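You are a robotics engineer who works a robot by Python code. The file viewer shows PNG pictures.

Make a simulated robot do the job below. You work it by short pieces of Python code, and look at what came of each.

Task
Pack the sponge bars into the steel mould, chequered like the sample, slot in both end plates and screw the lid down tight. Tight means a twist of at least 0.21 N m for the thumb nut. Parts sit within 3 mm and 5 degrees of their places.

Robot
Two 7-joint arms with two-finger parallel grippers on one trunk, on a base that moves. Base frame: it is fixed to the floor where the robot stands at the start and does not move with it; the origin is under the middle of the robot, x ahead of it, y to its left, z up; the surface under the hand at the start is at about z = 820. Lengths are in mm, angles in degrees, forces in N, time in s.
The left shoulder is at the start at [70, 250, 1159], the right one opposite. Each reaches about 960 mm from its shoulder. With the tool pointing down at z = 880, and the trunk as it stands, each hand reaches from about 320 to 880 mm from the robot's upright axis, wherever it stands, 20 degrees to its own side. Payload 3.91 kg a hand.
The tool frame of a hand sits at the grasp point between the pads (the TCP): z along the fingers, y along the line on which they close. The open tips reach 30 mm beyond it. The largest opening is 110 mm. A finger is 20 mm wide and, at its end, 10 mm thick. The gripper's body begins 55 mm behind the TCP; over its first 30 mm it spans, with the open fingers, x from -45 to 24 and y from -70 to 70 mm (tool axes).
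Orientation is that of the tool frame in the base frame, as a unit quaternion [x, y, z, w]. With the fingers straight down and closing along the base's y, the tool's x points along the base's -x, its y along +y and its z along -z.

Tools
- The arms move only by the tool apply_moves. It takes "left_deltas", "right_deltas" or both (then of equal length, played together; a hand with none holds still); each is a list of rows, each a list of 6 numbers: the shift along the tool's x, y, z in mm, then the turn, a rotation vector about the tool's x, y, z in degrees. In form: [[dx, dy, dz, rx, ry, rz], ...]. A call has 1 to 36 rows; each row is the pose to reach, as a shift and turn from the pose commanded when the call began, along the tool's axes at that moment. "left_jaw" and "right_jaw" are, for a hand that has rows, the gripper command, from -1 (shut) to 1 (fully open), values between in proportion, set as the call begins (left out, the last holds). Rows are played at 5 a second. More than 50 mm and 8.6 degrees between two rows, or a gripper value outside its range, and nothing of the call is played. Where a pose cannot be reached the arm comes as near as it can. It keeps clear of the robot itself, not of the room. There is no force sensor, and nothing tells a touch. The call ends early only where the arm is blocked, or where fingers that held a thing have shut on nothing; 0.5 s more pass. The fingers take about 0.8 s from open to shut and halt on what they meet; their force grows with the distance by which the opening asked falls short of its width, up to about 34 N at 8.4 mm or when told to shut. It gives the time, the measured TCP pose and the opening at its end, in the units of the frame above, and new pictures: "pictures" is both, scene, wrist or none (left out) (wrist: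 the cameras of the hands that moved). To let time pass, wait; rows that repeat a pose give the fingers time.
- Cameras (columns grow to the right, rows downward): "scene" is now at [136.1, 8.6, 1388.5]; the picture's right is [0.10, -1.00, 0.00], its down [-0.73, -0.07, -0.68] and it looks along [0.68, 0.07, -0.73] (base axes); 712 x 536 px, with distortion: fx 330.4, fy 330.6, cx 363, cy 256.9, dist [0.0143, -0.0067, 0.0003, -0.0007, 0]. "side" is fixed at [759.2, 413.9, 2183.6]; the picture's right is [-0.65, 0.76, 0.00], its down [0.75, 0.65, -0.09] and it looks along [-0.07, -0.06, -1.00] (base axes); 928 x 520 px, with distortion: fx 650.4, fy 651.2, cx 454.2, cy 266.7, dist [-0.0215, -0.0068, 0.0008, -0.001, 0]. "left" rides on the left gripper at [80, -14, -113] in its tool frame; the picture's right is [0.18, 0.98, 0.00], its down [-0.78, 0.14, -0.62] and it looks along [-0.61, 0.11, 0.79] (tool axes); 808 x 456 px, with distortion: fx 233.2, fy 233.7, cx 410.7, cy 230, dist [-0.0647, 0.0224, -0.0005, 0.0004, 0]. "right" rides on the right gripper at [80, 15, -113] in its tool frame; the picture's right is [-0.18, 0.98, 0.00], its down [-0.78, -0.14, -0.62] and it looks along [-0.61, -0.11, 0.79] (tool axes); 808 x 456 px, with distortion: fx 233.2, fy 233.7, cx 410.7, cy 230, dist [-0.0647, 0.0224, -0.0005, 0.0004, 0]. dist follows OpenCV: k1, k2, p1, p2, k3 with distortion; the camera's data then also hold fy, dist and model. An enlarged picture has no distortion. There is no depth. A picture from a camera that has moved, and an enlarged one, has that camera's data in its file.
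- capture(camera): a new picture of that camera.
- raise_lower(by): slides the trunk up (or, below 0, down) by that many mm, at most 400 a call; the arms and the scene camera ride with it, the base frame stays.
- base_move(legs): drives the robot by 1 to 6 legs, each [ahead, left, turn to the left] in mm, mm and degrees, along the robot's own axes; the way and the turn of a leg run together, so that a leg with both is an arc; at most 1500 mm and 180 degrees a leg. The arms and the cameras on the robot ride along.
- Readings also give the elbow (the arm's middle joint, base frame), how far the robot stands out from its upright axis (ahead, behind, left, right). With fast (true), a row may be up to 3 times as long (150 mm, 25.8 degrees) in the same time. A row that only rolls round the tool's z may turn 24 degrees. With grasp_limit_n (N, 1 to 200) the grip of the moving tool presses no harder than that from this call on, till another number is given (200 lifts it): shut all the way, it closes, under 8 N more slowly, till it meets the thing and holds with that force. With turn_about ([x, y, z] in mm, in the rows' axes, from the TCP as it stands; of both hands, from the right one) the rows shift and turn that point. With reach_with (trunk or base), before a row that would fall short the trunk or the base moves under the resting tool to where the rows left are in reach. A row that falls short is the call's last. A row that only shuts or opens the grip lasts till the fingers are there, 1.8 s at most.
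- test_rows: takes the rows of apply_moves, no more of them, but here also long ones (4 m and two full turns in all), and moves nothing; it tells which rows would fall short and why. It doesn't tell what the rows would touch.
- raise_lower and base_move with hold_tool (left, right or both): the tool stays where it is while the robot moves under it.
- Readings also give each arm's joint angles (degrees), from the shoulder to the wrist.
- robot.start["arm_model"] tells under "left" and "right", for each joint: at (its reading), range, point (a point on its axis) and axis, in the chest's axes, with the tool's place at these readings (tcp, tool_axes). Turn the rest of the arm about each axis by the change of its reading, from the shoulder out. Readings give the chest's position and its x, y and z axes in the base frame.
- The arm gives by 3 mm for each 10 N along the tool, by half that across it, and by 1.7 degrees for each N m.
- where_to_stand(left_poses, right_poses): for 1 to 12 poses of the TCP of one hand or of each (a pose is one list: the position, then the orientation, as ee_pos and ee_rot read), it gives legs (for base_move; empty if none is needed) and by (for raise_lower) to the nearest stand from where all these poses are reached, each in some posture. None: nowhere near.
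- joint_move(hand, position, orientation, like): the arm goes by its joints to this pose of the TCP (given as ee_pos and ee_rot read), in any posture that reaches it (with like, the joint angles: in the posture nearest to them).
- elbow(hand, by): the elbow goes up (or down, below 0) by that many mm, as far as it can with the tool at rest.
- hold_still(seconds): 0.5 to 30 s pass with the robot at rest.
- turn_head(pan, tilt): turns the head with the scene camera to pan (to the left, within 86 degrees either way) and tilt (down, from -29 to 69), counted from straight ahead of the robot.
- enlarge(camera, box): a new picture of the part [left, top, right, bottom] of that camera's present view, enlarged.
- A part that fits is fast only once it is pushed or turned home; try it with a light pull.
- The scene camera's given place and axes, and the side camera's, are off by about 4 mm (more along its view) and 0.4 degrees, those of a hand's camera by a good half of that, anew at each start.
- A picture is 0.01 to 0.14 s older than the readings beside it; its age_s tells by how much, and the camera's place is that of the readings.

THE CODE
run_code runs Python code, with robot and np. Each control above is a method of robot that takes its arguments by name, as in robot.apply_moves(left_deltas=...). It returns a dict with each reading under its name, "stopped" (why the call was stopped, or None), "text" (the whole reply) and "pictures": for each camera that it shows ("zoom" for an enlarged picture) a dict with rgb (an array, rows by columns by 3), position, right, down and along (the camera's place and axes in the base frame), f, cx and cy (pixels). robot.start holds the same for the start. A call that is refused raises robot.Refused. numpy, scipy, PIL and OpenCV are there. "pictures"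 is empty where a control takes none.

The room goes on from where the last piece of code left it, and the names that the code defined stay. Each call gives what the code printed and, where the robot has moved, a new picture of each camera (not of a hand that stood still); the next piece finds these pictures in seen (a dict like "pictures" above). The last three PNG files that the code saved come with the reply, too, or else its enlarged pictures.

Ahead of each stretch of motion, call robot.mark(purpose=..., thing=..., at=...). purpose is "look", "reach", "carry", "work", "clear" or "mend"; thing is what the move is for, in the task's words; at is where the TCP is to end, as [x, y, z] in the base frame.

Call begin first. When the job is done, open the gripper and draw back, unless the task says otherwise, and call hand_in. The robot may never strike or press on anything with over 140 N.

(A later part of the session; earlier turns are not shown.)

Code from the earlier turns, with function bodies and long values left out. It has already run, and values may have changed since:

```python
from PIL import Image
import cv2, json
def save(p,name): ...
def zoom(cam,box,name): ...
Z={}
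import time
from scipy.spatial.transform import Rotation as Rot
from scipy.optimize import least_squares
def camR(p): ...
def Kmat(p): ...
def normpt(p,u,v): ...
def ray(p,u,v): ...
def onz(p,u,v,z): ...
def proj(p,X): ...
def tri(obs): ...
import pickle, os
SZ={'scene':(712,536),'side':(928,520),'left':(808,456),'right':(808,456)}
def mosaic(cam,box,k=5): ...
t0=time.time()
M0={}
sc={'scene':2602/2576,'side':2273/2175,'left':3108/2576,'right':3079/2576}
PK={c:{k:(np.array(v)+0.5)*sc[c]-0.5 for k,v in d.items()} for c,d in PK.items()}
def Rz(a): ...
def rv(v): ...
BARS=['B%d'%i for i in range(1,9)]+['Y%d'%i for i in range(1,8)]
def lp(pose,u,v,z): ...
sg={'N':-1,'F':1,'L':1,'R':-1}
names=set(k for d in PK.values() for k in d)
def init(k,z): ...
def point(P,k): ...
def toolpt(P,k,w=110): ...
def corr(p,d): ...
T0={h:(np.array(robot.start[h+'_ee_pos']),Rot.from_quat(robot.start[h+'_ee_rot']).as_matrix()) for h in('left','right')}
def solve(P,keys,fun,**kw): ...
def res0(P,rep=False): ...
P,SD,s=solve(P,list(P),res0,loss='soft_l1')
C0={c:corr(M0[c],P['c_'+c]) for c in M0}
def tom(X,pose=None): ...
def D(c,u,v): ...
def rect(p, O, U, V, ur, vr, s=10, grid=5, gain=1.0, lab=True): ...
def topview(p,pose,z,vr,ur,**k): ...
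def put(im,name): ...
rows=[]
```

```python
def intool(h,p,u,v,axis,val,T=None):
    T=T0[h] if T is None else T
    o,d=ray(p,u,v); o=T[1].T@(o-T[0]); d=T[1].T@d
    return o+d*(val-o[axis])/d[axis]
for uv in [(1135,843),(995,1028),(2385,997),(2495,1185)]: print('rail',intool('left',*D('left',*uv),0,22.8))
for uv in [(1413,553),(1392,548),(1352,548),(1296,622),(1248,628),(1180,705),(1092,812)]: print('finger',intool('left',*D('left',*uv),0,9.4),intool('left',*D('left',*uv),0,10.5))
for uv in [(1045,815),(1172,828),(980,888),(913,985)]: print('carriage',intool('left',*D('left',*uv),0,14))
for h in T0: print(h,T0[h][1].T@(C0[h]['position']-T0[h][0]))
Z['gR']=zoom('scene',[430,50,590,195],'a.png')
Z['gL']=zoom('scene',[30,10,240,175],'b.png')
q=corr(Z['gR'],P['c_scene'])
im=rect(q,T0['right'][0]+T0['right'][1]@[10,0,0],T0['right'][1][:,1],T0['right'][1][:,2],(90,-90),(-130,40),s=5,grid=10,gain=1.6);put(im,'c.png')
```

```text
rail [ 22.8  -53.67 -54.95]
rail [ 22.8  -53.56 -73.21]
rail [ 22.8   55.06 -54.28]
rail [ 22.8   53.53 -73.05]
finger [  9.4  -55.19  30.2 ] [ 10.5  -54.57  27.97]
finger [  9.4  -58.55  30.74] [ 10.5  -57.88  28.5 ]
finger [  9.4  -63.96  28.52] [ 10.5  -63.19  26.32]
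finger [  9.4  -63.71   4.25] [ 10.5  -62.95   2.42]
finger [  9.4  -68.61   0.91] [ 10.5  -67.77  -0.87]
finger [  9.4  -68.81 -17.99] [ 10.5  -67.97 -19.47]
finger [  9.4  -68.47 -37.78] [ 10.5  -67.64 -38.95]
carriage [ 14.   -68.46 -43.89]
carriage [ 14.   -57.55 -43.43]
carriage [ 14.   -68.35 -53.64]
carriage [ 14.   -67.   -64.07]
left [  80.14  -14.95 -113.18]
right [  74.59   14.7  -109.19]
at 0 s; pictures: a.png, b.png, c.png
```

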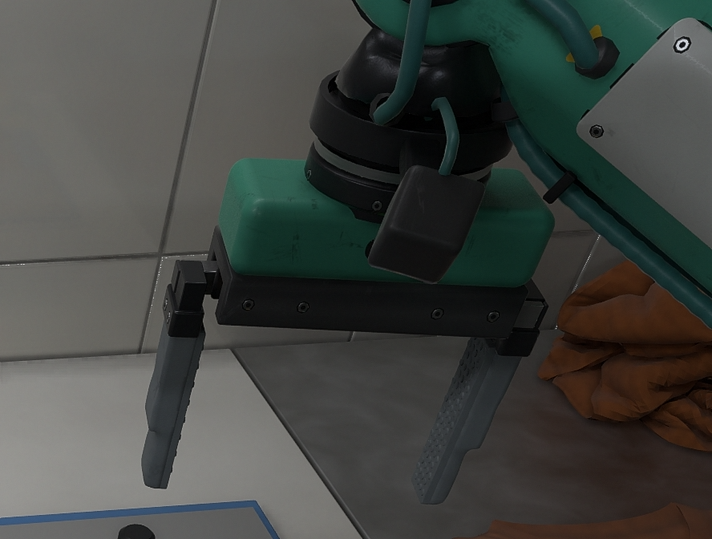

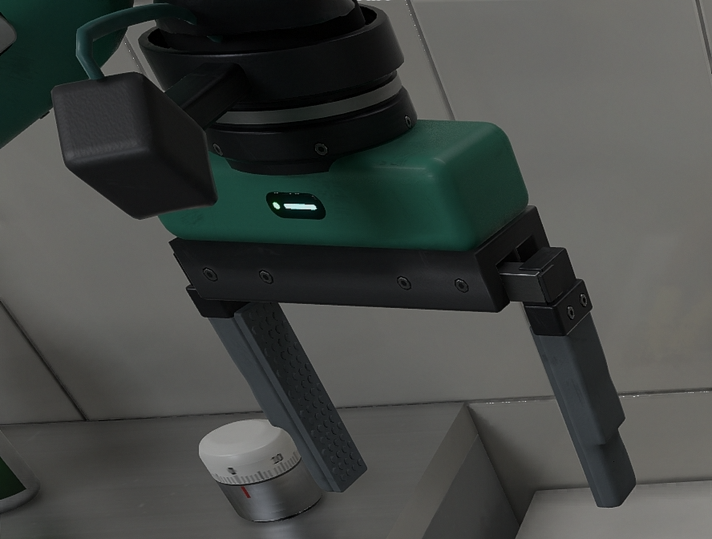

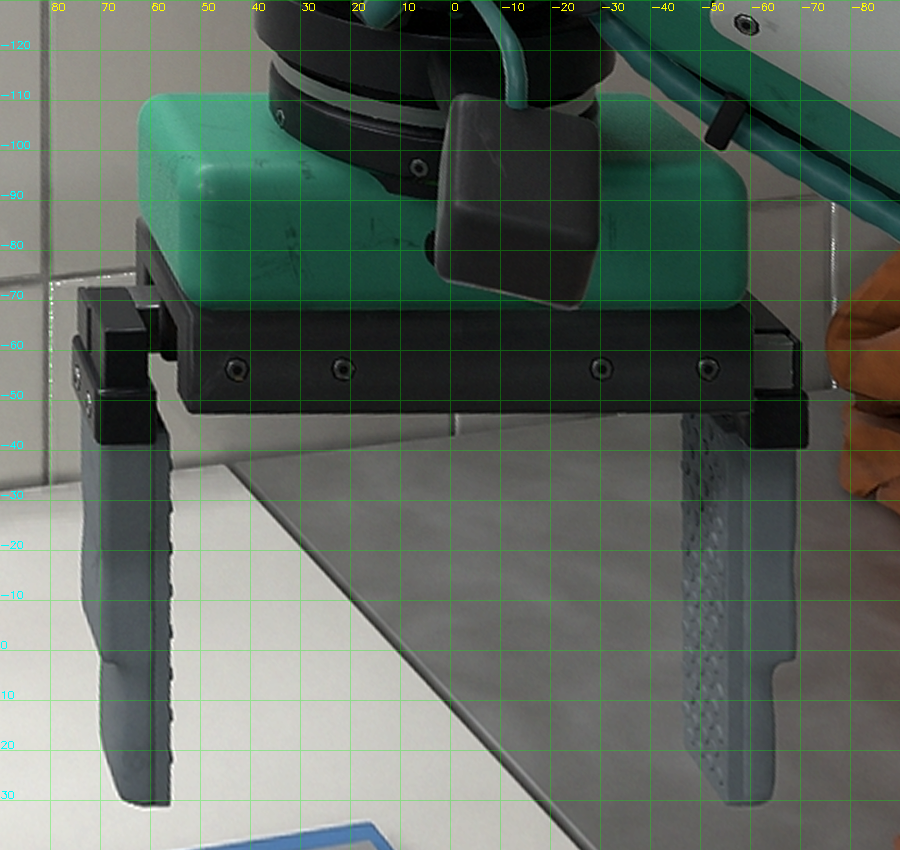

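```python
# ---------- world model: objects have a 6-dof pose and boxes in their own frame
W={}   # parameters
W['mould']=np.r_[P['mould']]; W['mz']=np.array([837.]); W['matz']=np.array([823.])
W['md']=np.array([74.,114.,73.,56.7,82.,14.])   # base half u, half v, wall inner, wall half length, wall height, base thickness
W['bd']=np.array([54.7,13.7,13.7])
for b in BARS: W[b]=P[b].copy()
W['lid']=P['lid'].copy(); W['ld']=np.array([54.5,113.7,4.])
def objT(W,n):
    if n=='mould': return np.r_[W[n][:2],W['mz']],Rz(W[n][2])
    if len(W[n])==6: return W[n][:3],Rz(W[n][5])@rv([W[n][3],W[n][4],0])
    if n=='lid': return np.r_[W[n][:2],W['matz']],Rz(W[n][2])
    return np.r_[W[n][:2],W['matz']+14],Rz(W[n][2])
def objB(W,n):   # list of (lo,hi)
    if n=='mould':
        a,b,wi,wl,h,t=W['md']; B=[([-a,-b,-t],[a,b,0])]
        for s in(1,-1): B.append(([-wl,min(s*wi,s*(wi+3)),0],[wl,max(s*wi,s*(wi+3)),h]))
        for s in(1,-1):
            for q in(1,-1):
                B.append(([min(q*62.3,q*64.9),min(s*74.7,s*83.3),0],[max(q*62.3,q*64.9),max(s*74.7,s*83.3),h]))
        return np.array(B,float)
    if n[:3]=='lid': a,b,t=W['ld']; return np.array([([-a,-b,0],[a,b,t])])
    return np.array([(-W['bd'],W['bd'])])
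def extra_occ(W,names):
    o=[];t,R=objT(W,'mould')
    for s in(1,-1):
        o.append((t,R,np.array([-4.5,s*99-4.5,0]),np.array([4.5,s*99+4.5,108])))
        for q in(1,-1): o.append((t,R,np.array([min(q*55,q*62.2),min(s*76.3,s*83.6),0]),np.array([max(q*55,q*62.2),max(s*76.3,s*83.6),82])))
    o.append((np.array([606.2,-184.7,823]),Rz(10),np.array([-32,-72,0]),np.array([32,72,109])))
    o.append((np.array([606.2,-184.7,823]),Rz(10),np.array([-48,-86,0]),np.array([48,86,26])))
    o.append((np.array([816,136,823]),Rz(12.6),np.array([-42,-52,0]),np.array([42,52,32])))
    o.append((np.array([816,136,823]),Rz(12.6),np.array([-29,-22,88]),np.array([29,22,113])))
    return o
def hand_occ(T,w):
    t,R=T; o=[(t,R,np.array([-30,-70,-105.]),np.array([25,70,-53.]))]
    for s in(1,-1): o.append((t,R,np.array([-11.5,min(s*(w/2-.5),s*(w/2+16)),-55]),np.array([11.5,max(s*(w/2-.5),s*(w/2+16)),31.5])))
    return o
def hidden(cam,X,occ):
    h=np.zeros(len(X),bool)
    for t,R,lo,hi in occ:
        o=(X-t)@R; d=(cam-X)@R; d=np.where(np.abs(d)<1e-9,1e-9,d)
        a=(lo+.05-o)/d;b=(hi-.05-o)/d
        tn=np.minimum(a,b).max(1);tf=np.maximum(a,b).min(1)
        h|=(tn<tf)&(tf>0)&(tn<1)
    return h
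V=[]  # views
for h in('left','right'):
    W['m_'+h]=np.zeros(6)
MOUNT={h:(T0[h][1].T@(C0[h]['position']-T0[h][0]),T0[h][1].T@camR(C0[h])) for h in T0}
W['m_scene']=P['c_scene'].copy();W['m_side']=P['c_side'].copy()
def viewT(W,v):
    d=W['v%d'%v['id']]; return v['T'][0]+d[:3],rv(d[3:])@v['T'][1]
def viewcam(W,v):
    c=v['cam']; d=W['v%d'%v['id']]
    if c in('scene','side'): return corr(v['p'],W['m_'+c]+d)
    t,R=viewT(W,v); m=W['m_'+c]; q=dict(v['p']); q['position']=t+R@(MOUNT[c][0]+m[:3]); q['right'],q['down'],q['along']=(R@rv(m[3:])@MOUNT[c][1]).T
    return q
ST={h:dict(T=T0[h],w=110.) for h in T0}
def addview(p,cam,keep=True):
    v=dict(p=p,cam=cam,id=len(V),T=ST[cam]['T'] if cam in ST else None,hands={h:dict(ST[h]) for h in ST},obs={},pts=[],keep=keep)
    v['im']=cv2.GaussianBlur(np.sqrt(p['rgb'].astype(np.float32))*16,(0,0),1.0).astype(np.float32)
    W['v%d'%v['id']]=np.zeros(6); V.append(v); return v
def locpts(W,n,bi,fr):
    B=objB(W,n); return B[bi,0]+fr*(B[bi,1]-B[bi,0])
def measure(v,names,present=None,wmm=1.5,step=5,thr=3.):
    q=viewcam(W,v); occ=extra_occ(W,names)
    for n in set(list(names)+list(present or [])):
        t,R=objT(W,n); occ+=[(t,R,lo,hi) for lo,hi in objB(W,n)]
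    for h in v['hands']:
        occ+=hand_occ(v['hands'][h]['T'],v['hands'][h]['w'])
        if h!=v['cam']: occ.append((*v['hands'][h]['T'],np.array([-80,-75,-270.]),np.array([110,75,-70.])))
    H,Wd=v['im'].shape[:2]
    for n in names:
        t,R=objT(W,n);B=objB(W,n);bi=[];fr=[];ax=[]
        for i,(lo,hi) in enumerate(B):
            for a in range(3):
                L=hi[a]-lo[a]
                if L<6: continue
                k=max(2,int(L/step)); o=[x for x in range(3) if x!=a]
                for s0 in(0,1):
                    for s1 in(0,1):
                        if a!=2 and s1==0 and n in('mould','lid'): continue
                        for f_ in np.linspace(2/L,1-2/L,k):
                            z=np.zeros(3);z[a]=f_;z[o[0]]=s0;z[o[1]]=s1;bi.append(i);fr.append(z);ax.append(a)
        bi,fr,ax=np.array(bi),np.array(fr),np.array(ax)
        X=locpts(W,n,bi,fr)@R.T+t; C=(X-q['position'])@camR(q); dep=C[:,2]
        ok=(~hidden(q['position'],X,occ))&(dep>40)&(np.hypot(C[:,0],C[:,1])<1.9*dep)
        v['obs'].pop(n,None)
        if ok.sum()<4: continue
        bi,fr,ax,X,dep=bi[ok],fr[ok],ax[ok],X[ok],dep[ok]
        u=proj(q,X);d=proj(q,X+R.T[ax]*.5)-u;d/=np.linalg.norm(d,axis=1)[:,None];nr=np.c_[-d[:,1],d[:,0]]
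        wp=np.maximum(2.5,wmm*q['f']/dep)
        ok=(u[:,0]>wp+12)&(u[:,0]<Wd-wp-12)&(u[:,1]>wp+12)&(u[:,1]<H-wp-12)
        if ok.sum()<4: continue
        bi,fr,u,nr,wp,dep=bi[ok],fr[ok],u[ok],nr[ok],wp[ok],dep[ok]
        ss=np.linspace(-1,1,61)[None]*wp[:,None]
        def samp(o): 
            xy=(u[:,None]+nr[:,None]*(ss+o)[...,None]).astype(np.float32); return cv2.remap(v['im'],xy[...,0],xy[...,1],cv2.INTER_CUBIC)
        g=np.linalg.norm(samp(.7)-samp(-.7),axis=2)/1.4; j=g.argmax(1); gm=g.max(1)
        ok=(j>1)&(j<59)&(gm>thr)
        if ok.sum()<4: continue
        e=u+nr*ss[np.arange(len(j)),j][:,None]
        v['obs'][n]=(bi[ok],fr[ok],e[ok],nr[ok],np.hypot(.5,.22*q['f']/dep[ok]))
def vres(W,v,names=None):
    q=viewcam(W,v);Xs=[];E=[];N=[];Sg=[]
    for n,(bi,fr,e,nr,sg_) in v['obs'].items():
        if names is not None and n not in names: continue
        t,R=objT(W,n);Xs.append(locpts(W,n,bi,fr)@R.T+t);E.append(e);N.append(nr);Sg.append(sg_)
    if not Xs: return np.zeros(0)
    r=((proj(q,np.vstack(Xs))-np.vstack(E))*np.vstack(N)).sum(1)/np.concatenate(Sg)
    return np.sign(r)*np.sqrt(np.log1p(r*r))*0.5
def overlay(v,names,name,scale=1,pts=True):
    q=viewcam(W,v);im=cv2.resize(v['p']['rgb'],None,fx=scale,fy=scale,interpolation=cv2.INTER_CUBIC)
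    for n in names:
        if n not in v['obs']: continue
        bi,fr,e,nr,_=v['obs'][n];t,R=objT(W,n);u=proj(q,locpts(W,n,bi,fr)@R.T+t)
        for a,b in zip(u,e):
            cv2.circle(im,tuple((((b+.5)*scale-.5)*16).astype(int)),24,(255,0,0),-1,cv2.LINE_AA,4);cv2.circle(im,tuple((((a+.5)*scale-.5)*16).astype(int)),20,(0,255,0),-1,cv2.LINE_AA,4)
    put(im,name)
for c in M0: addview(M0[c],c)
W['tool']=P['tool'].copy()
def toolres(W):
    r=[]
    for v in V[:4]:
        if v['cam'] in T0:
            c=v['cam'];t,R=viewT(W,v);ks=[k for k in PK[c] if k[:2]=='T_']
            r.append(((proj(viewcam(W,v),[t+R@toolpt(W,k) for k in ks])-np.array([PK[c][k] for k in ks]))/4).ravel())
    return np.concatenate(r)
def vprior(W,v): return W['v%d'%v['id']]/(np.repeat([.01,.001],3) if v['cam']=='side' else np.repeat([.4,.08],3))
def allres(W):
    r=[toolres(W)]
    for v in V:
        if v['keep']: r+=[vres(W,v),vprior(W,v)]
    for c in('scene','side','left','right'): r.append(W['m_'+c]/np.repeat([4,.4],3))
    return np.concatenate(r)
ALL=['mould','lid']+BARS
def globalfit(extra=()):
    global W,SDW
    objs=set(n for v in V if v['keep'] for n in v['obs'])
    keys=['m_scene','m_side','m_left','m_right','tool','mz','matz','md','bd','ld']+sorted(objs)+['v%d'%v['id'] for v in V if v['keep']]
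    W2,SDW,s=solve(W,keys,lambda W:np.r_[allres(W),W['md'][5]-14],max_nfev=15); W.update(W2); return keys
t0=time.time()
for it in range(2):
    for v in V: measure(v,ALL,wmm=1.3)
    keys=globalfit()
print(time.time()-t0)
for k in keys: print(k,W[k],SDW[k])
for v in V: r=vres(W,v);print(v['cam'],len(r),r.std())
```

```text
16.10734486579895
m_scene [-1.8  -0.99 -1.54 -0.19  0.16  0.  ] [0.63 0.74 0.73 0.08 0.08 0.1 ]
m_side [-2.02 -0.98 -3.82  0.02 -0.07 -0.13] [1.46 1.03 0.82 0.04 0.06 0.07]
m_left [ 0.13 -0.09  0.22 -0.04 -0.07  0.05] [0.38 0.29 0.52 0.07 0.08 0.09]
m_right [-0.03  0.14  0.21 -0.03 -0.03  0.07] [0.36 0.26 0.51 0.07 0.08 0.09]
tool [  9.4   22.47 -62.23  45.55  24.99] [0.21 0.8  0.8  0.63 0.36]
mz [837.09] [0.61]
matz [823.43] [0.61]
md [ 74.15 114.04  72.94  56.85  81.69  14.  ] [0.06 0.08 0.05 0.07 0.14 1.  ]
bd [54.81 13.85 13.2 ] [0.04 0.02 0.03]
ld [ 54.73 114.     4.73] [0.06 0.09 0.14]
B1 [492.46 427.27  13.07] [0.62 0.36 0.11]
B2 [495.7  383.94  12.39] [0.58 0.35 0.11]
B3 [611.09 464.61  12.43] [0.65 0.37 0.11]
B4 [622.74 411.82  12.43] [0.61 0.35 0.11]
B5 [518.96 278.45  12.4 ] [0.51 0.33 0.11]
B6 [606.35 217.75  27.81] [0.48 0.32 0.1 ]
B7 [753.23  37.81  76.95] [0.46 0.38 0.12]
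B8 [ 770.04 -238.61   14.11] [0.58 0.42 0.11]
Y1 [738.11 492.53  12.41] [0.69 0.42 0.11]
Y2 [751.09 444.55  27.  ] [0.65 0.42 0.1 ]
Y3 [761.39 387.07  12.42] [0.61 0.41 0.1 ]
Y4 [645.95 306.37  12.43] [0.54 0.34 0.1 ]
Y5 [724.6  173.16  80.12] [0.47 0.36 0.1 ]
Y6 [ 699.08 -132.87   95.71] [0.5  0.37 0.11]
Y7 [ 655.98 -300.37   21.71] [0.61 0.38 0.14]
lid [ 879.39 -158.43   12.73] [0.54 0.49 0.08]
mould [608.57  34.06  12.38] [0.44 0.31 0.07]
v0 [-0.02 -0.01 -0.02 -0.01  0.01  0.  ] [0.4  0.4  0.4  0.08 0.08 0.08]
v1 [-0. -0. -0.  0. -0. -0.] [0.01 0.01 0.01 0.   0.   0.  ]
v2 [ 0.05 -0.09 -0.07  0.   -0.01 -0.01] [0.37 0.34 0.32 0.07 0.08 0.07]
v3 [-0.01  0.11  0.12 -0.01  0.01  0.01] [0.38 0.34 0.32 0.07 0.08 0.07]
scene 1786 0.30599528265757264
side 1649 0.29906594298610034
left 1565 0.34504054220172453
right 960 0.3175039254121012
at 0 s; pictures: none, as the robot has not moved
```

```python
q=viewcam(W,V[0])
ims=[]
for b in['B1','B2','B5','B6']:
    t,R=objT(W,b); ims.append(rect(q,np.r_[(t+R@[-55,0,0])[:2],0],R[:,1],[0,0,1],(20,-20),(858,816),s=8,gain=2))
put(np.hstack(ims),'a.png')
a=np.r_[P['sn0'],0];b=np.r_[P['sn5'],0];d=(b-a)/np.linalg.norm(b-a)
i1=rect(C0['scene'],a,d,[0,0,1],(-10,150),(940,835),s=6,gain=2)
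t,R=objT(W,'mould');
i2=rect(viewcam(W,V[2]),t+R@[0,99,0],Rz(-45)[:,1],[0,0,1],(20,-20),(115,10),s=6,gain=1.5)
put(np.hstack([i1,i2]),'b.png')
def Rdown(yaw): return Rz(yaw)@np.diag([-1.,1,-1])
CMD={h:(T0[h][0].copy(),Rdown(0)) for h in T0}
def rows_for(h,poses):
    t,R=CMD[h]; return [list(map(float,np.r_[R.T@(p-t),np.degrees(Rot.from_matrix(R.T@Q).as_rotvec())])) for p,Q in poses]
def mp(u,v,z): t,R=objT(W,'mould'); return t+R@[u,v,z]
for h,bs in dict(left=['B6','Y1','B1','Y5','B7'],right=['B7','Y6','B8','Y7']).items():
    ps=[]
    for b in bs:
        y=W[b][2]; y=y-180 if (h=='right' and y>90) else y
        ps+=[(np.r_[W[b][:2],873],Rdown(y)),(mp(0,0,160),Rdown(12.4)),(mp(0,-37 if h=='left' else 37,50),Rdown(12.4))]
    print(h,robot.test_rows(**{h+'_deltas':rows_for(h,ps)})['text'])
```

```text
left every row is in reach
right right hand would fall short: row 1, 2 (row 1: joint 7 at its end (1 is at the shoulder); short by 133.0 mm and 32.0 degrees; another posture of the arm reaches the last pose; with reach_with the robot looks for a place from which the rows are in reach)
at 0 s; pictures: scene, side, a.png, b.png
```

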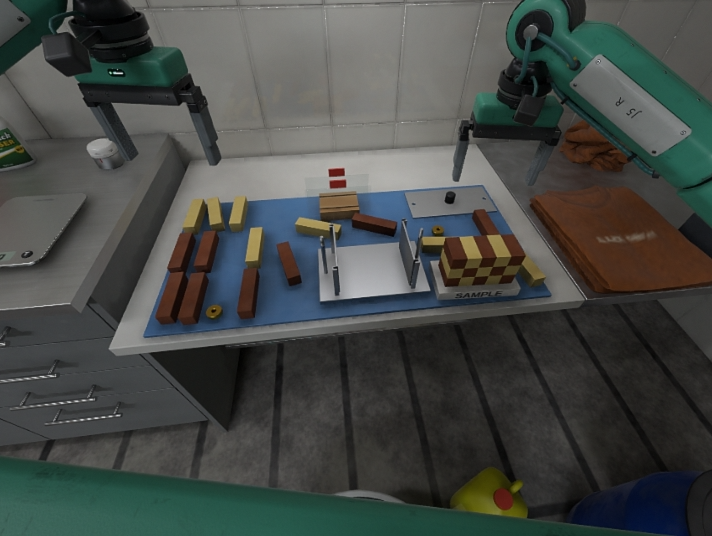

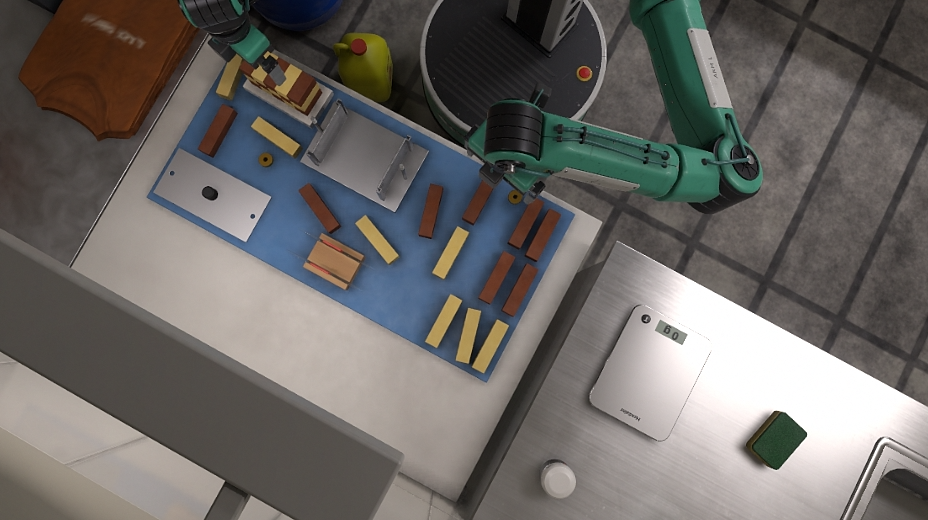

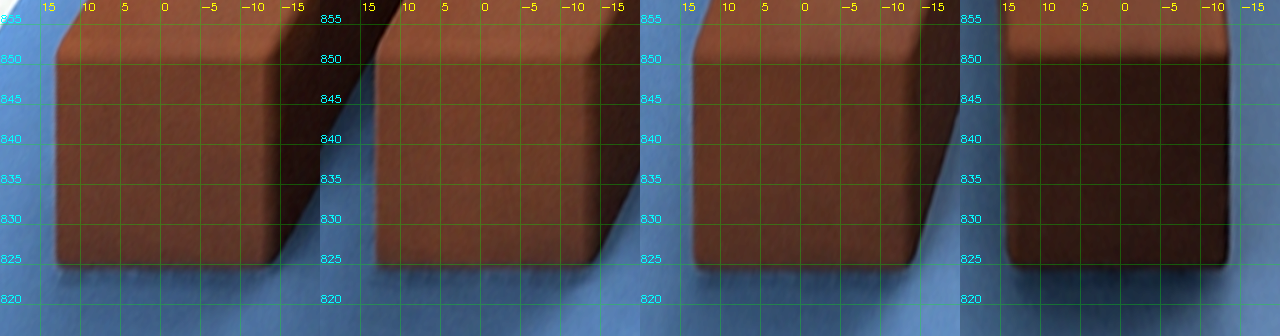

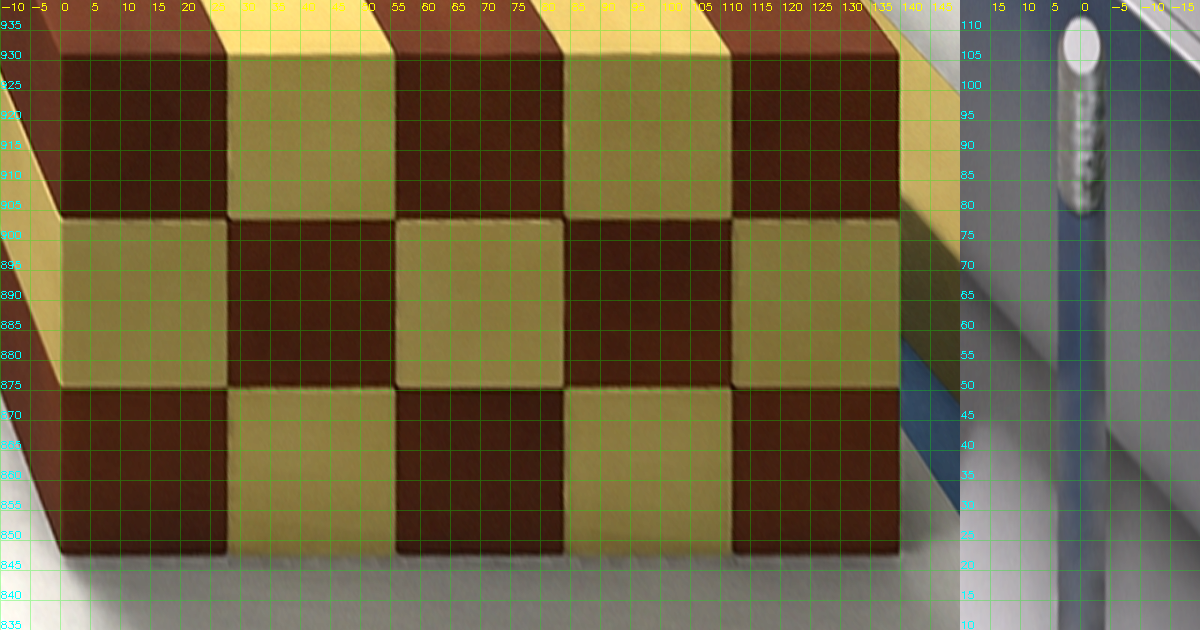

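```python
from scipy.spatial.transform import Slerp
def jaw(w): return float(np.clip(2*w/110-1,-1,1))
def plan(h,pts,Rend=None,rot=(0,1),rad=40,vmax=210,acc=450,v0=25,v1=15,wmax=38,start=None,n=None):
    t0_,R0=CMD[h] if start is None else start
    Rend=R0 if Rend is None else Rend
    pts=[np.array(t0_,float)]+[np.array(p,float) for p in pts]
    rads=rad if hasattr(rad,'__len__') else [rad]*(len(pts)-2)
    path=[pts[0]]
    def line(a,b): k=max(2,int(np.linalg.norm(b-a)*2)); return list(a+(b-a)*np.linspace(0,1,k)[1:,None])
    for i in range(1,len(pts)-1):
        a,b,c=pts[i-1],pts[i],pts[i+1];la,lc=np.linalg.norm(a-b),np.linalg.norm(c-b)
        r=rads[i-1]; r=r if hasattr(r,'__len__') else (r,r)
        A=b+(a-b)/la*min(r[0],la*(.98 if i==1 else .5));C=b+(c-b)/lc*min(r[1],lc*(.98 if i==len(pts)-2 else .5))
        path+=line(path[-1],A);s=np.linspace(0,1,80)[1:,None];path+=list((1-s)**2*A+2*s*(1-s)*b+s*s*C)
    path+=line(path[-1],pts[-1]);path=np.array(path)
    ds=np.maximum(np.linalg.norm(np.diff(path,axis=0),axis=1),1e-6);S=np.r_[0,np.cumsum(ds)];L=S[-1]
    ra,rb=rot; 
    if rot==(0,1): ra,rb=0,L
    else: rb=L-rb
    x=np.clip((S-ra)/max(rb-ra,1e-6),0,1);fr=.5*x+.5*(3*x*x-2*x**3)
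    rvec=Rot.from_matrix(R0.T@Rend).as_rotvec();ang=np.degrees(np.linalg.norm(rvec))
    v=np.minimum(vmax,wmax/np.maximum(np.diff(fr)*ang/ds,1e-9));v[0]=min(v[0],v0);v[-1]=min(v[-1],v1)
    tg=np.diff(path,axis=0)/ds[:,None];kap=np.r_[0,np.linalg.norm(np.diff(tg,axis=0),axis=1)/np.maximum((ds[1:]+ds[:-1])/2,.05)];kap[(ds<1e-3)|(np.r_[1,ds[:-1]]<1e-3)]=0
    v=np.minimum(v,np.sqrt(acc*1.3/np.maximum(kap,1e-9)))
    for i in range(1,len(v)): v[i]=min(v[i],np.sqrt(v[i-1]**2+2*acc*ds[i]))
    for i in range(len(v)-2,-1,-1): v[i]=min(v[i],np.sqrt(v[i+1]**2+2*acc*.6*ds[i]))
    T=np.r_[0,np.cumsum(ds/v)];k=max(1,int(np.ceil(T[-1]/.2))) if n is None else n
    ts=np.linspace(0,T[-1],k+1)[1:]
    return [(np.array([np.interp(t,T,path[:,j]) for j in range(3)]),R0@Rot.from_rotvec(rvec*np.interp(t,T,fr)).as_matrix()) for t in ts]
LOG=[]
def upd(r):
    global LAST
    LAST=r
    for h in ST:
        if h+'_ee_pos' in r: ST[h]=dict(T=(np.array(r[h+'_ee_pos'],float),Rot.from_quat(r[h+'_ee_rot']).as_matrix()),w=float(r[h+'_grip_width']))
class Stop(Exception): pass
def play(poses,jaws={},quiet=False,**kw):
    n=max(len(p) for p in poses.values());poses={h:list(p)+[p[-1]]*(n-len(p)) for h,p in poses.items()}
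    assert n<=36,n
    a={h+'_deltas':rows_for(h,p) for h,p in poses.items()}
    a.update({h+'_jaw':j for h,j in jaws.items() if j is not None})
    r=robot.apply_moves(**a,**kw);upd(r)
    for h,p in poses.items():
        CMD[h]=p[-1];t,R=ST[h]['T'];e=t-CMD[h][0];er=np.degrees(Rot.from_matrix(R@CMD[h][1].T).as_rotvec())
        LOG.append((h,CMD[h],e,er))
        if not quiet: print(f"t={r['time']} {h} n={n} pos",t,'err',e,er,'w',ST[h]['w'],'j',np.round(r[h+'_joint angles']).astype(int))
    if r['stopped']: print(r['text']); raise Stop(r['stopped'])
    return r
def go(h,pts,Rend=None,w=None,kw={},**k): return play({h:plan(h,pts,Rend,**k)},{h:None if w is None else jaw(w)},**kw)
def grip(h,force): return play({h:[CMD[h]]},{h:-1.},grasp_limit_n=force)
def opento(h,w): return play({h:[CMD[h]]},{h:jaw(w)})
def mark(p,t,at): robot.mark(purpose=p,thing=t,at=[round(float(x),1) for x in at])
def shot(cam,box=None,keep=True):
    box=box or dict(left=[170,20,650,290],right=[170,20,650,290],scene=[280,185,470,328],side=[260,85,470,225])[cam]
    return addview(robot.enlarge(camera=cam,box=box)['pictures']['zoom'],cam,keep)
def localfit(vs,objs,names,present,iters=(2.5,1.2),vfree=True,prior=None):
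    for wmm in iters:
        for v in vs: measure(v,names,present,wmm=wmm)
        keys=list(objs)+(['v%d'%v['id'] for v in vs] if vfree else []); x0={o:W[o].copy() for o in objs}
        def f(Q): return np.concatenate([vres(Q,v) for v in vs]+[vprior(Q,v)*(prior or 1) for v in vs]+[(Q[o]-x0[o])/5 for o in objs])
        Q,sd,s=solve(W,keys,f,max_nfev=20);W.update(Q)
    return sd
PRES=list(ALL)
DEPTH=8.
def nm(b): return ('brown' if b[0]=='B' else 'yellow')+' sponge bar'
b='B6';h='left'
g=np.r_[W[b][:2],W['matz']+28-DEPTH+30]
mark('reach',nm(b),g)
go(h,[g+[0,0,90],g+[0,0,28]],Rdown(W[b][2]),w=44,rad=60,rot=(0,30))
v=shot(h);localfit([v],[],PRES,PRES,prior=.3);print(W['v%d'%v['id']]);overlay(v,PRES,'a.png',1.6)
print(LAST['text'])
```

```text
t=3.0 left n=10 pos [605.6 217.2 904.5] err [-0.75 -0.55  3.07] [ 0.06 -0.22 -0.38] w 44.2 j [ 84  43 -92  98  85 -85  83]
[-0.36 -0.87 -2.52 -0.07  0.16  0.12]
time: 3.0
left_ee_pos: [605.6, 217.2, 904.5]
left_ee_rot: [-0.237, 0.971, 0.0, 0.002]
left_grip_width: 44.2
left_joint angles: [84.4, 43.0, -91.6, 98.2, 84.8, -85.1, 83.0]
left_elbow: [373.5, 506.7, 1126.6]
right_ee_pos: [626.8, -164.1, 1098.0]
right_ee_rot: [0.0, 1.0, -0.001, 0.0]
right_grip_width: 110.1
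right_joint angles: [85.8, 30.8, -63.6, 89.9, -94.2, 114.1, -122.7]
right_elbow: [424.3, -438.7, 1141.0]
left joints allow a turn about the tool's z of: [250.0, -90.0]
trunk travel left (down, up): [-594.0, 346.0]
robot x, y, heading: [-0.7, 0.7, -0.1]
stands out: [683.0, 290.0, 582.0, 524.0]
chest position: [5.3, 0.7, 1160.3]
chest axes: [[1.0, 0.0, -0.0045], [0.0, 1.0, -0.0003], [0.0045, 0.0003, 1.0]]
head pan, tilt: [5.5, 46.8]
at 3 s; pictures: scene, left, side, a.png
```

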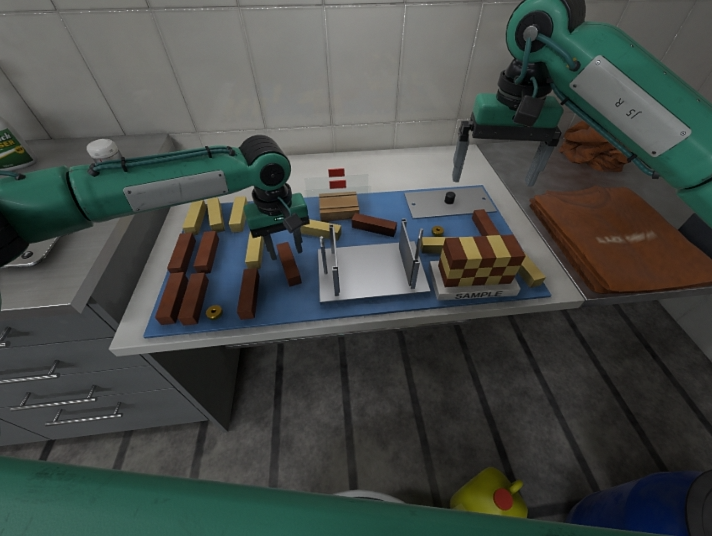

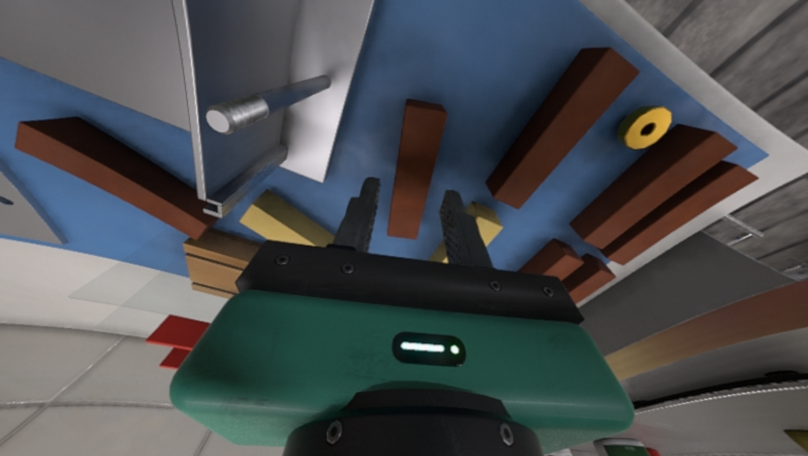

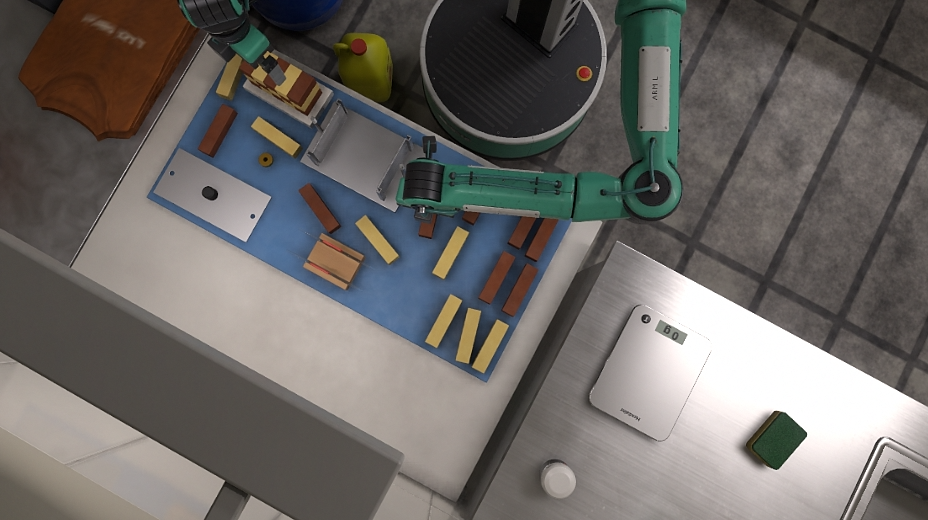

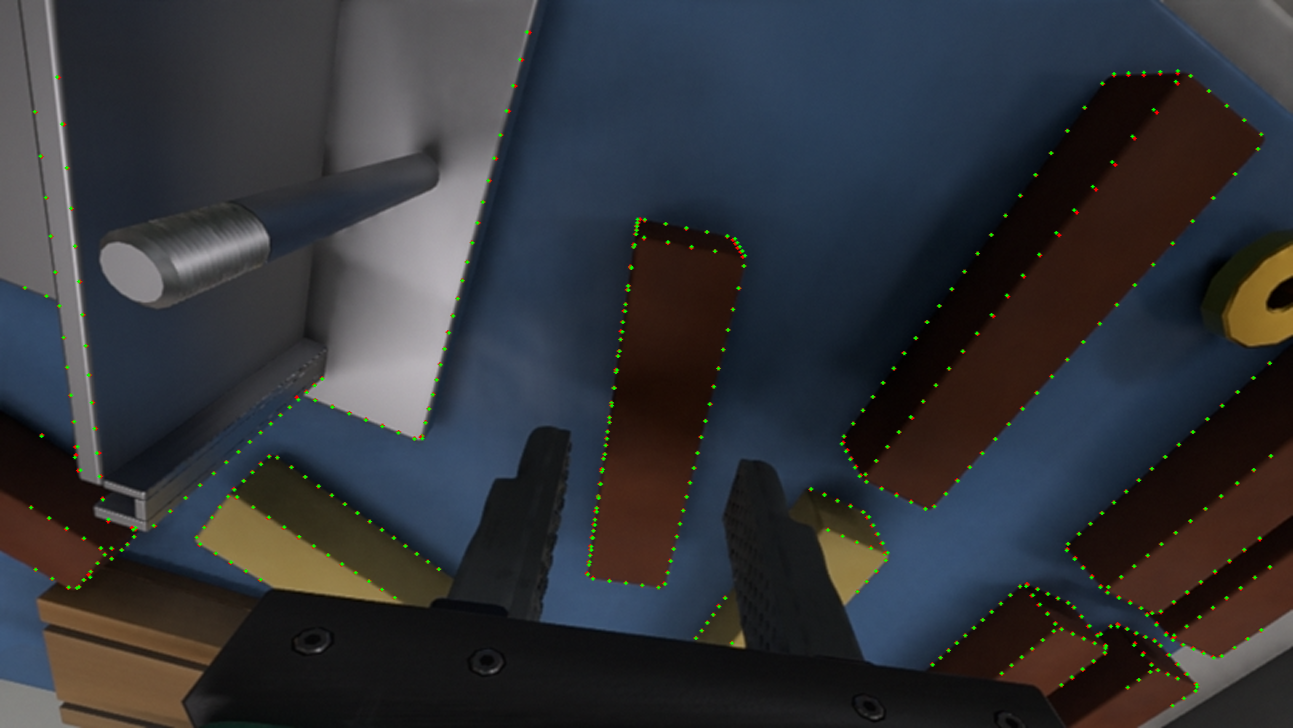

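```python
GM={h:(T0[h][1].T@(M0[h]['position']-T0[h][0]),T0[h][1].T@camR(M0[h])) for h in T0}
def Tfrompic(h,p):
    R=camR(p)@GM[h][1].T; return np.array(p['position'])-R@GM[h][0],R
print(Tfrompic('left',v['p'])[0],Tfrompic('left',seen['left'])[0])
r=robot.capture(camera='left');print(r['text'],list(r.keys()));print(Tfrompic('left',r['pictures']['left'])[0])
print(seen['scene']['position'],seen['scene']['along'])
vs=shot('scene',[225,190,345,280]);localfit([vs],[],PRES,PRES,prior=.3);print(W['v%d'%vs['id']])
q=viewcam(W,vs);t,R=ST['left']['T']
put(rect(q,t+R@[9.4,0,0],R[:,1],R[:,2],(60,-60),(-70,45),s=8,grid=5,gain=1.8),'a.png')
```

```text
[603.55 216.8  902.77] [603.55 216.8  902.77]
taken ['stopped', 'text', 'taken', 'pictures']
[603.55 216.8  902.77]
[ 136.5    8.1 1389.5] [ 0.68  0.07 -0.73]
[ 0.01 -0.05 -0.13 -0.    0.   -0.01]
at 3 s; pictures: a.png
```

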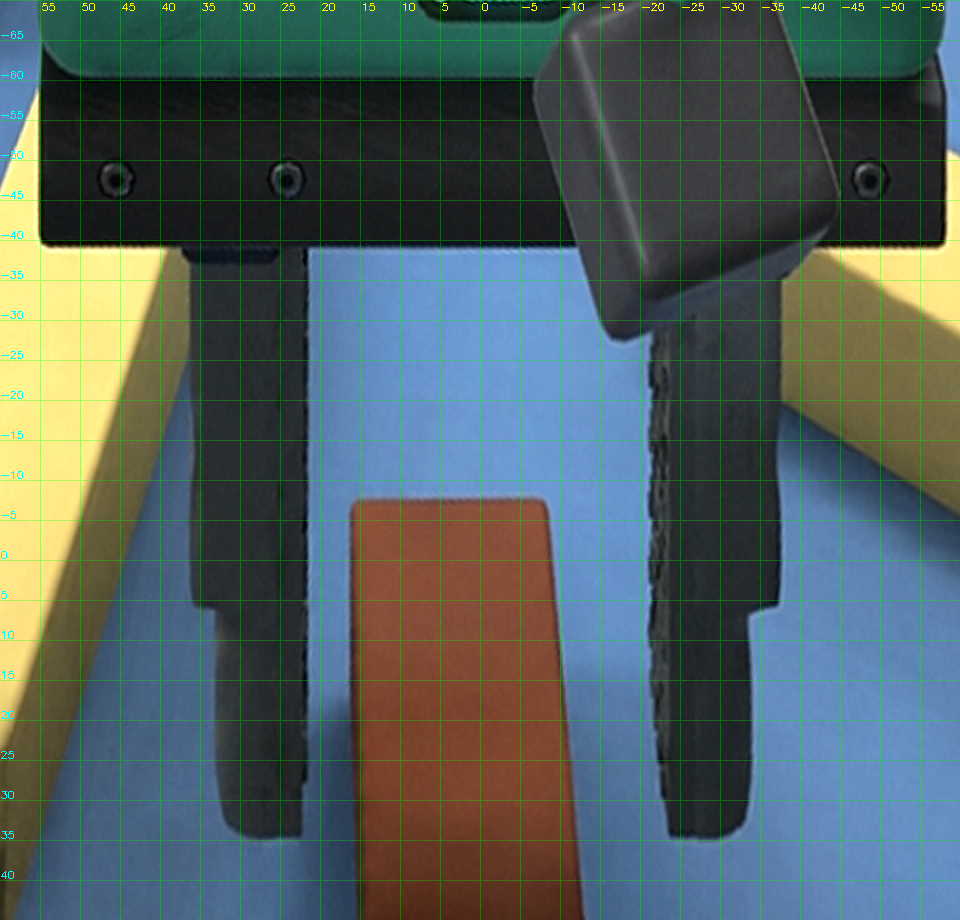

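```python
r=robot.test_rows(left_deltas=[[0,0,1,0,0,0]]);print(list(r.keys()))
if 'left_ee_pos' not in r: r=robot.hold_still(seconds=0.5)
print(r['text'])
p=robot.capture(camera='left')['pictures']['left'];t,R=Tfrompic('left',p);print(t,np.degrees(Rot.from_matrix(R@CMD['left'][1].T).as_rotvec()),p['position'],seen['left']['position'])
print(GM['left'][0],GM['right'][0])
t,R=ST['left']['T'];print(R.T@(p['position']-t))
```

```text
['stopped', 'text', 'every row is in reach', 'pictures']
time: 3.5
left_ee_pos: [605.7, 217.1, 904.5]
left_ee_rot: [-0.237, 0.971, 0.0, 0.002]
left_grip_width: 44.2
left_joint angles: [84.4, 43.0, -91.5, 98.2, 84.8, -85.2, 83.0]
left_elbow: [373.5, 506.7, 1126.6]
right_ee_pos: [626.8, -164.0, 1098.0]
right_ee_rot: [0.0, 1.0, -0.001, 0.0]
right_grip_width: 110.1
right_joint angles: [85.8, 30.8, -63.6, 89.9, -94.2, 114.1, -122.7]
right_elbow: [424.3, -438.7, 1141.0]
trunk travel left (down, up): [-594.0, 346.0]
robot x, y, heading: [-0.7, 0.7, -0.1]
stands out: [683.0, 290.0, 581.0, 524.0]
chest position: [5.3, 0.7, 1160.3]
chest axes: [[1.0, 0.0, -0.0045], [0.0, 1.0, -0.0003], [0.0045, 0.0003, 1.0]]
head pan, tilt: [5.5, 46.8]
[603.64 216.78 902.76] [ 0.   -0.06 -0.2 ] [ 540.7  165.5 1017. ] [ 540.6  165.5 1017. ]
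[  79.43  -16.33 -114.31] [  81.7   14.  -115.8]
[  80.98  -16.09 -112.8 ]
at 4 s; pictures: scene, side
```

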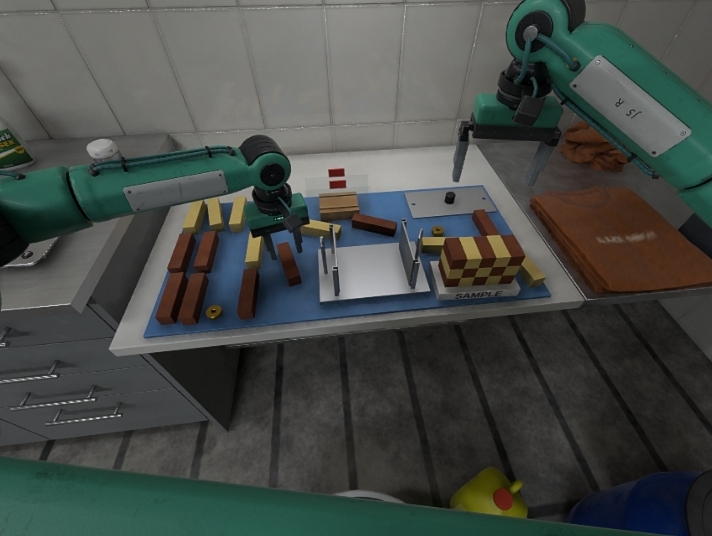

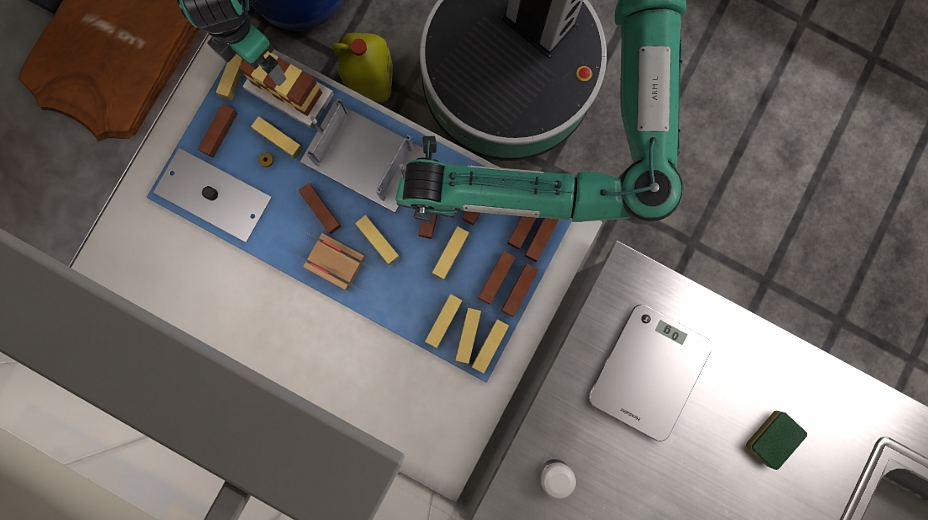

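```python
Z['tipL']=zoom('left',[335,160,490,247],'a.png')
put(np.clip(Z['tipL']['rgb']*2.2,0,255).astype(np.uint8),'a.png')
def crops(items,name,r=20,s=6,gain=2):
    ims=[]
    for p,u,v_ in items:
        M=np.array([[s,0,r*s-s*u],[0,s,r*s-s*v_]],float);im=cv2.warpAffine(p['rgb'],M,(2*r*s,2*r*s),flags=cv2.INTER_CUBIC)
        im=np.clip(im*float(gain),0,255).astype(np.uint8);cv2.drawMarker(im,(r*s,r*s),(0,255,0),cv2.MARKER_CROSS,14,1);ims.append(im)
    while len(ims)%5: ims.append(np.zeros_like(ims[0]))
    put(np.vstack([np.hstack(ims[i:i+5]) for i in range(0,len(ims),5)]),name)
gR=dict(T_s3=(248.5,304),T_s2=(303,307),T_s1=(437,314),T_s0=(493,317),T_pp=(166,488),T_mp=(422,503),T_mm=(413,484))
gL=dict(T_s3=(210,274),T_s2=(265.5,276.5),T_s1=(404,283),T_s0=(461.5,285.5),T_pp=(343,491),T_pm=(367,467),T_mp=(597,506))
crops([(Z['gR'],*x) for x in gR.values()]+[(Z['gL'],*x) for x in gL.values()]+[(M0[c],*PK[c][k]) for c in T0 for k in['T_mp','T_mm','T_pp','T_pm']],'b.png')
```

```text
at 4 s; pictures: a.png, b.png
```

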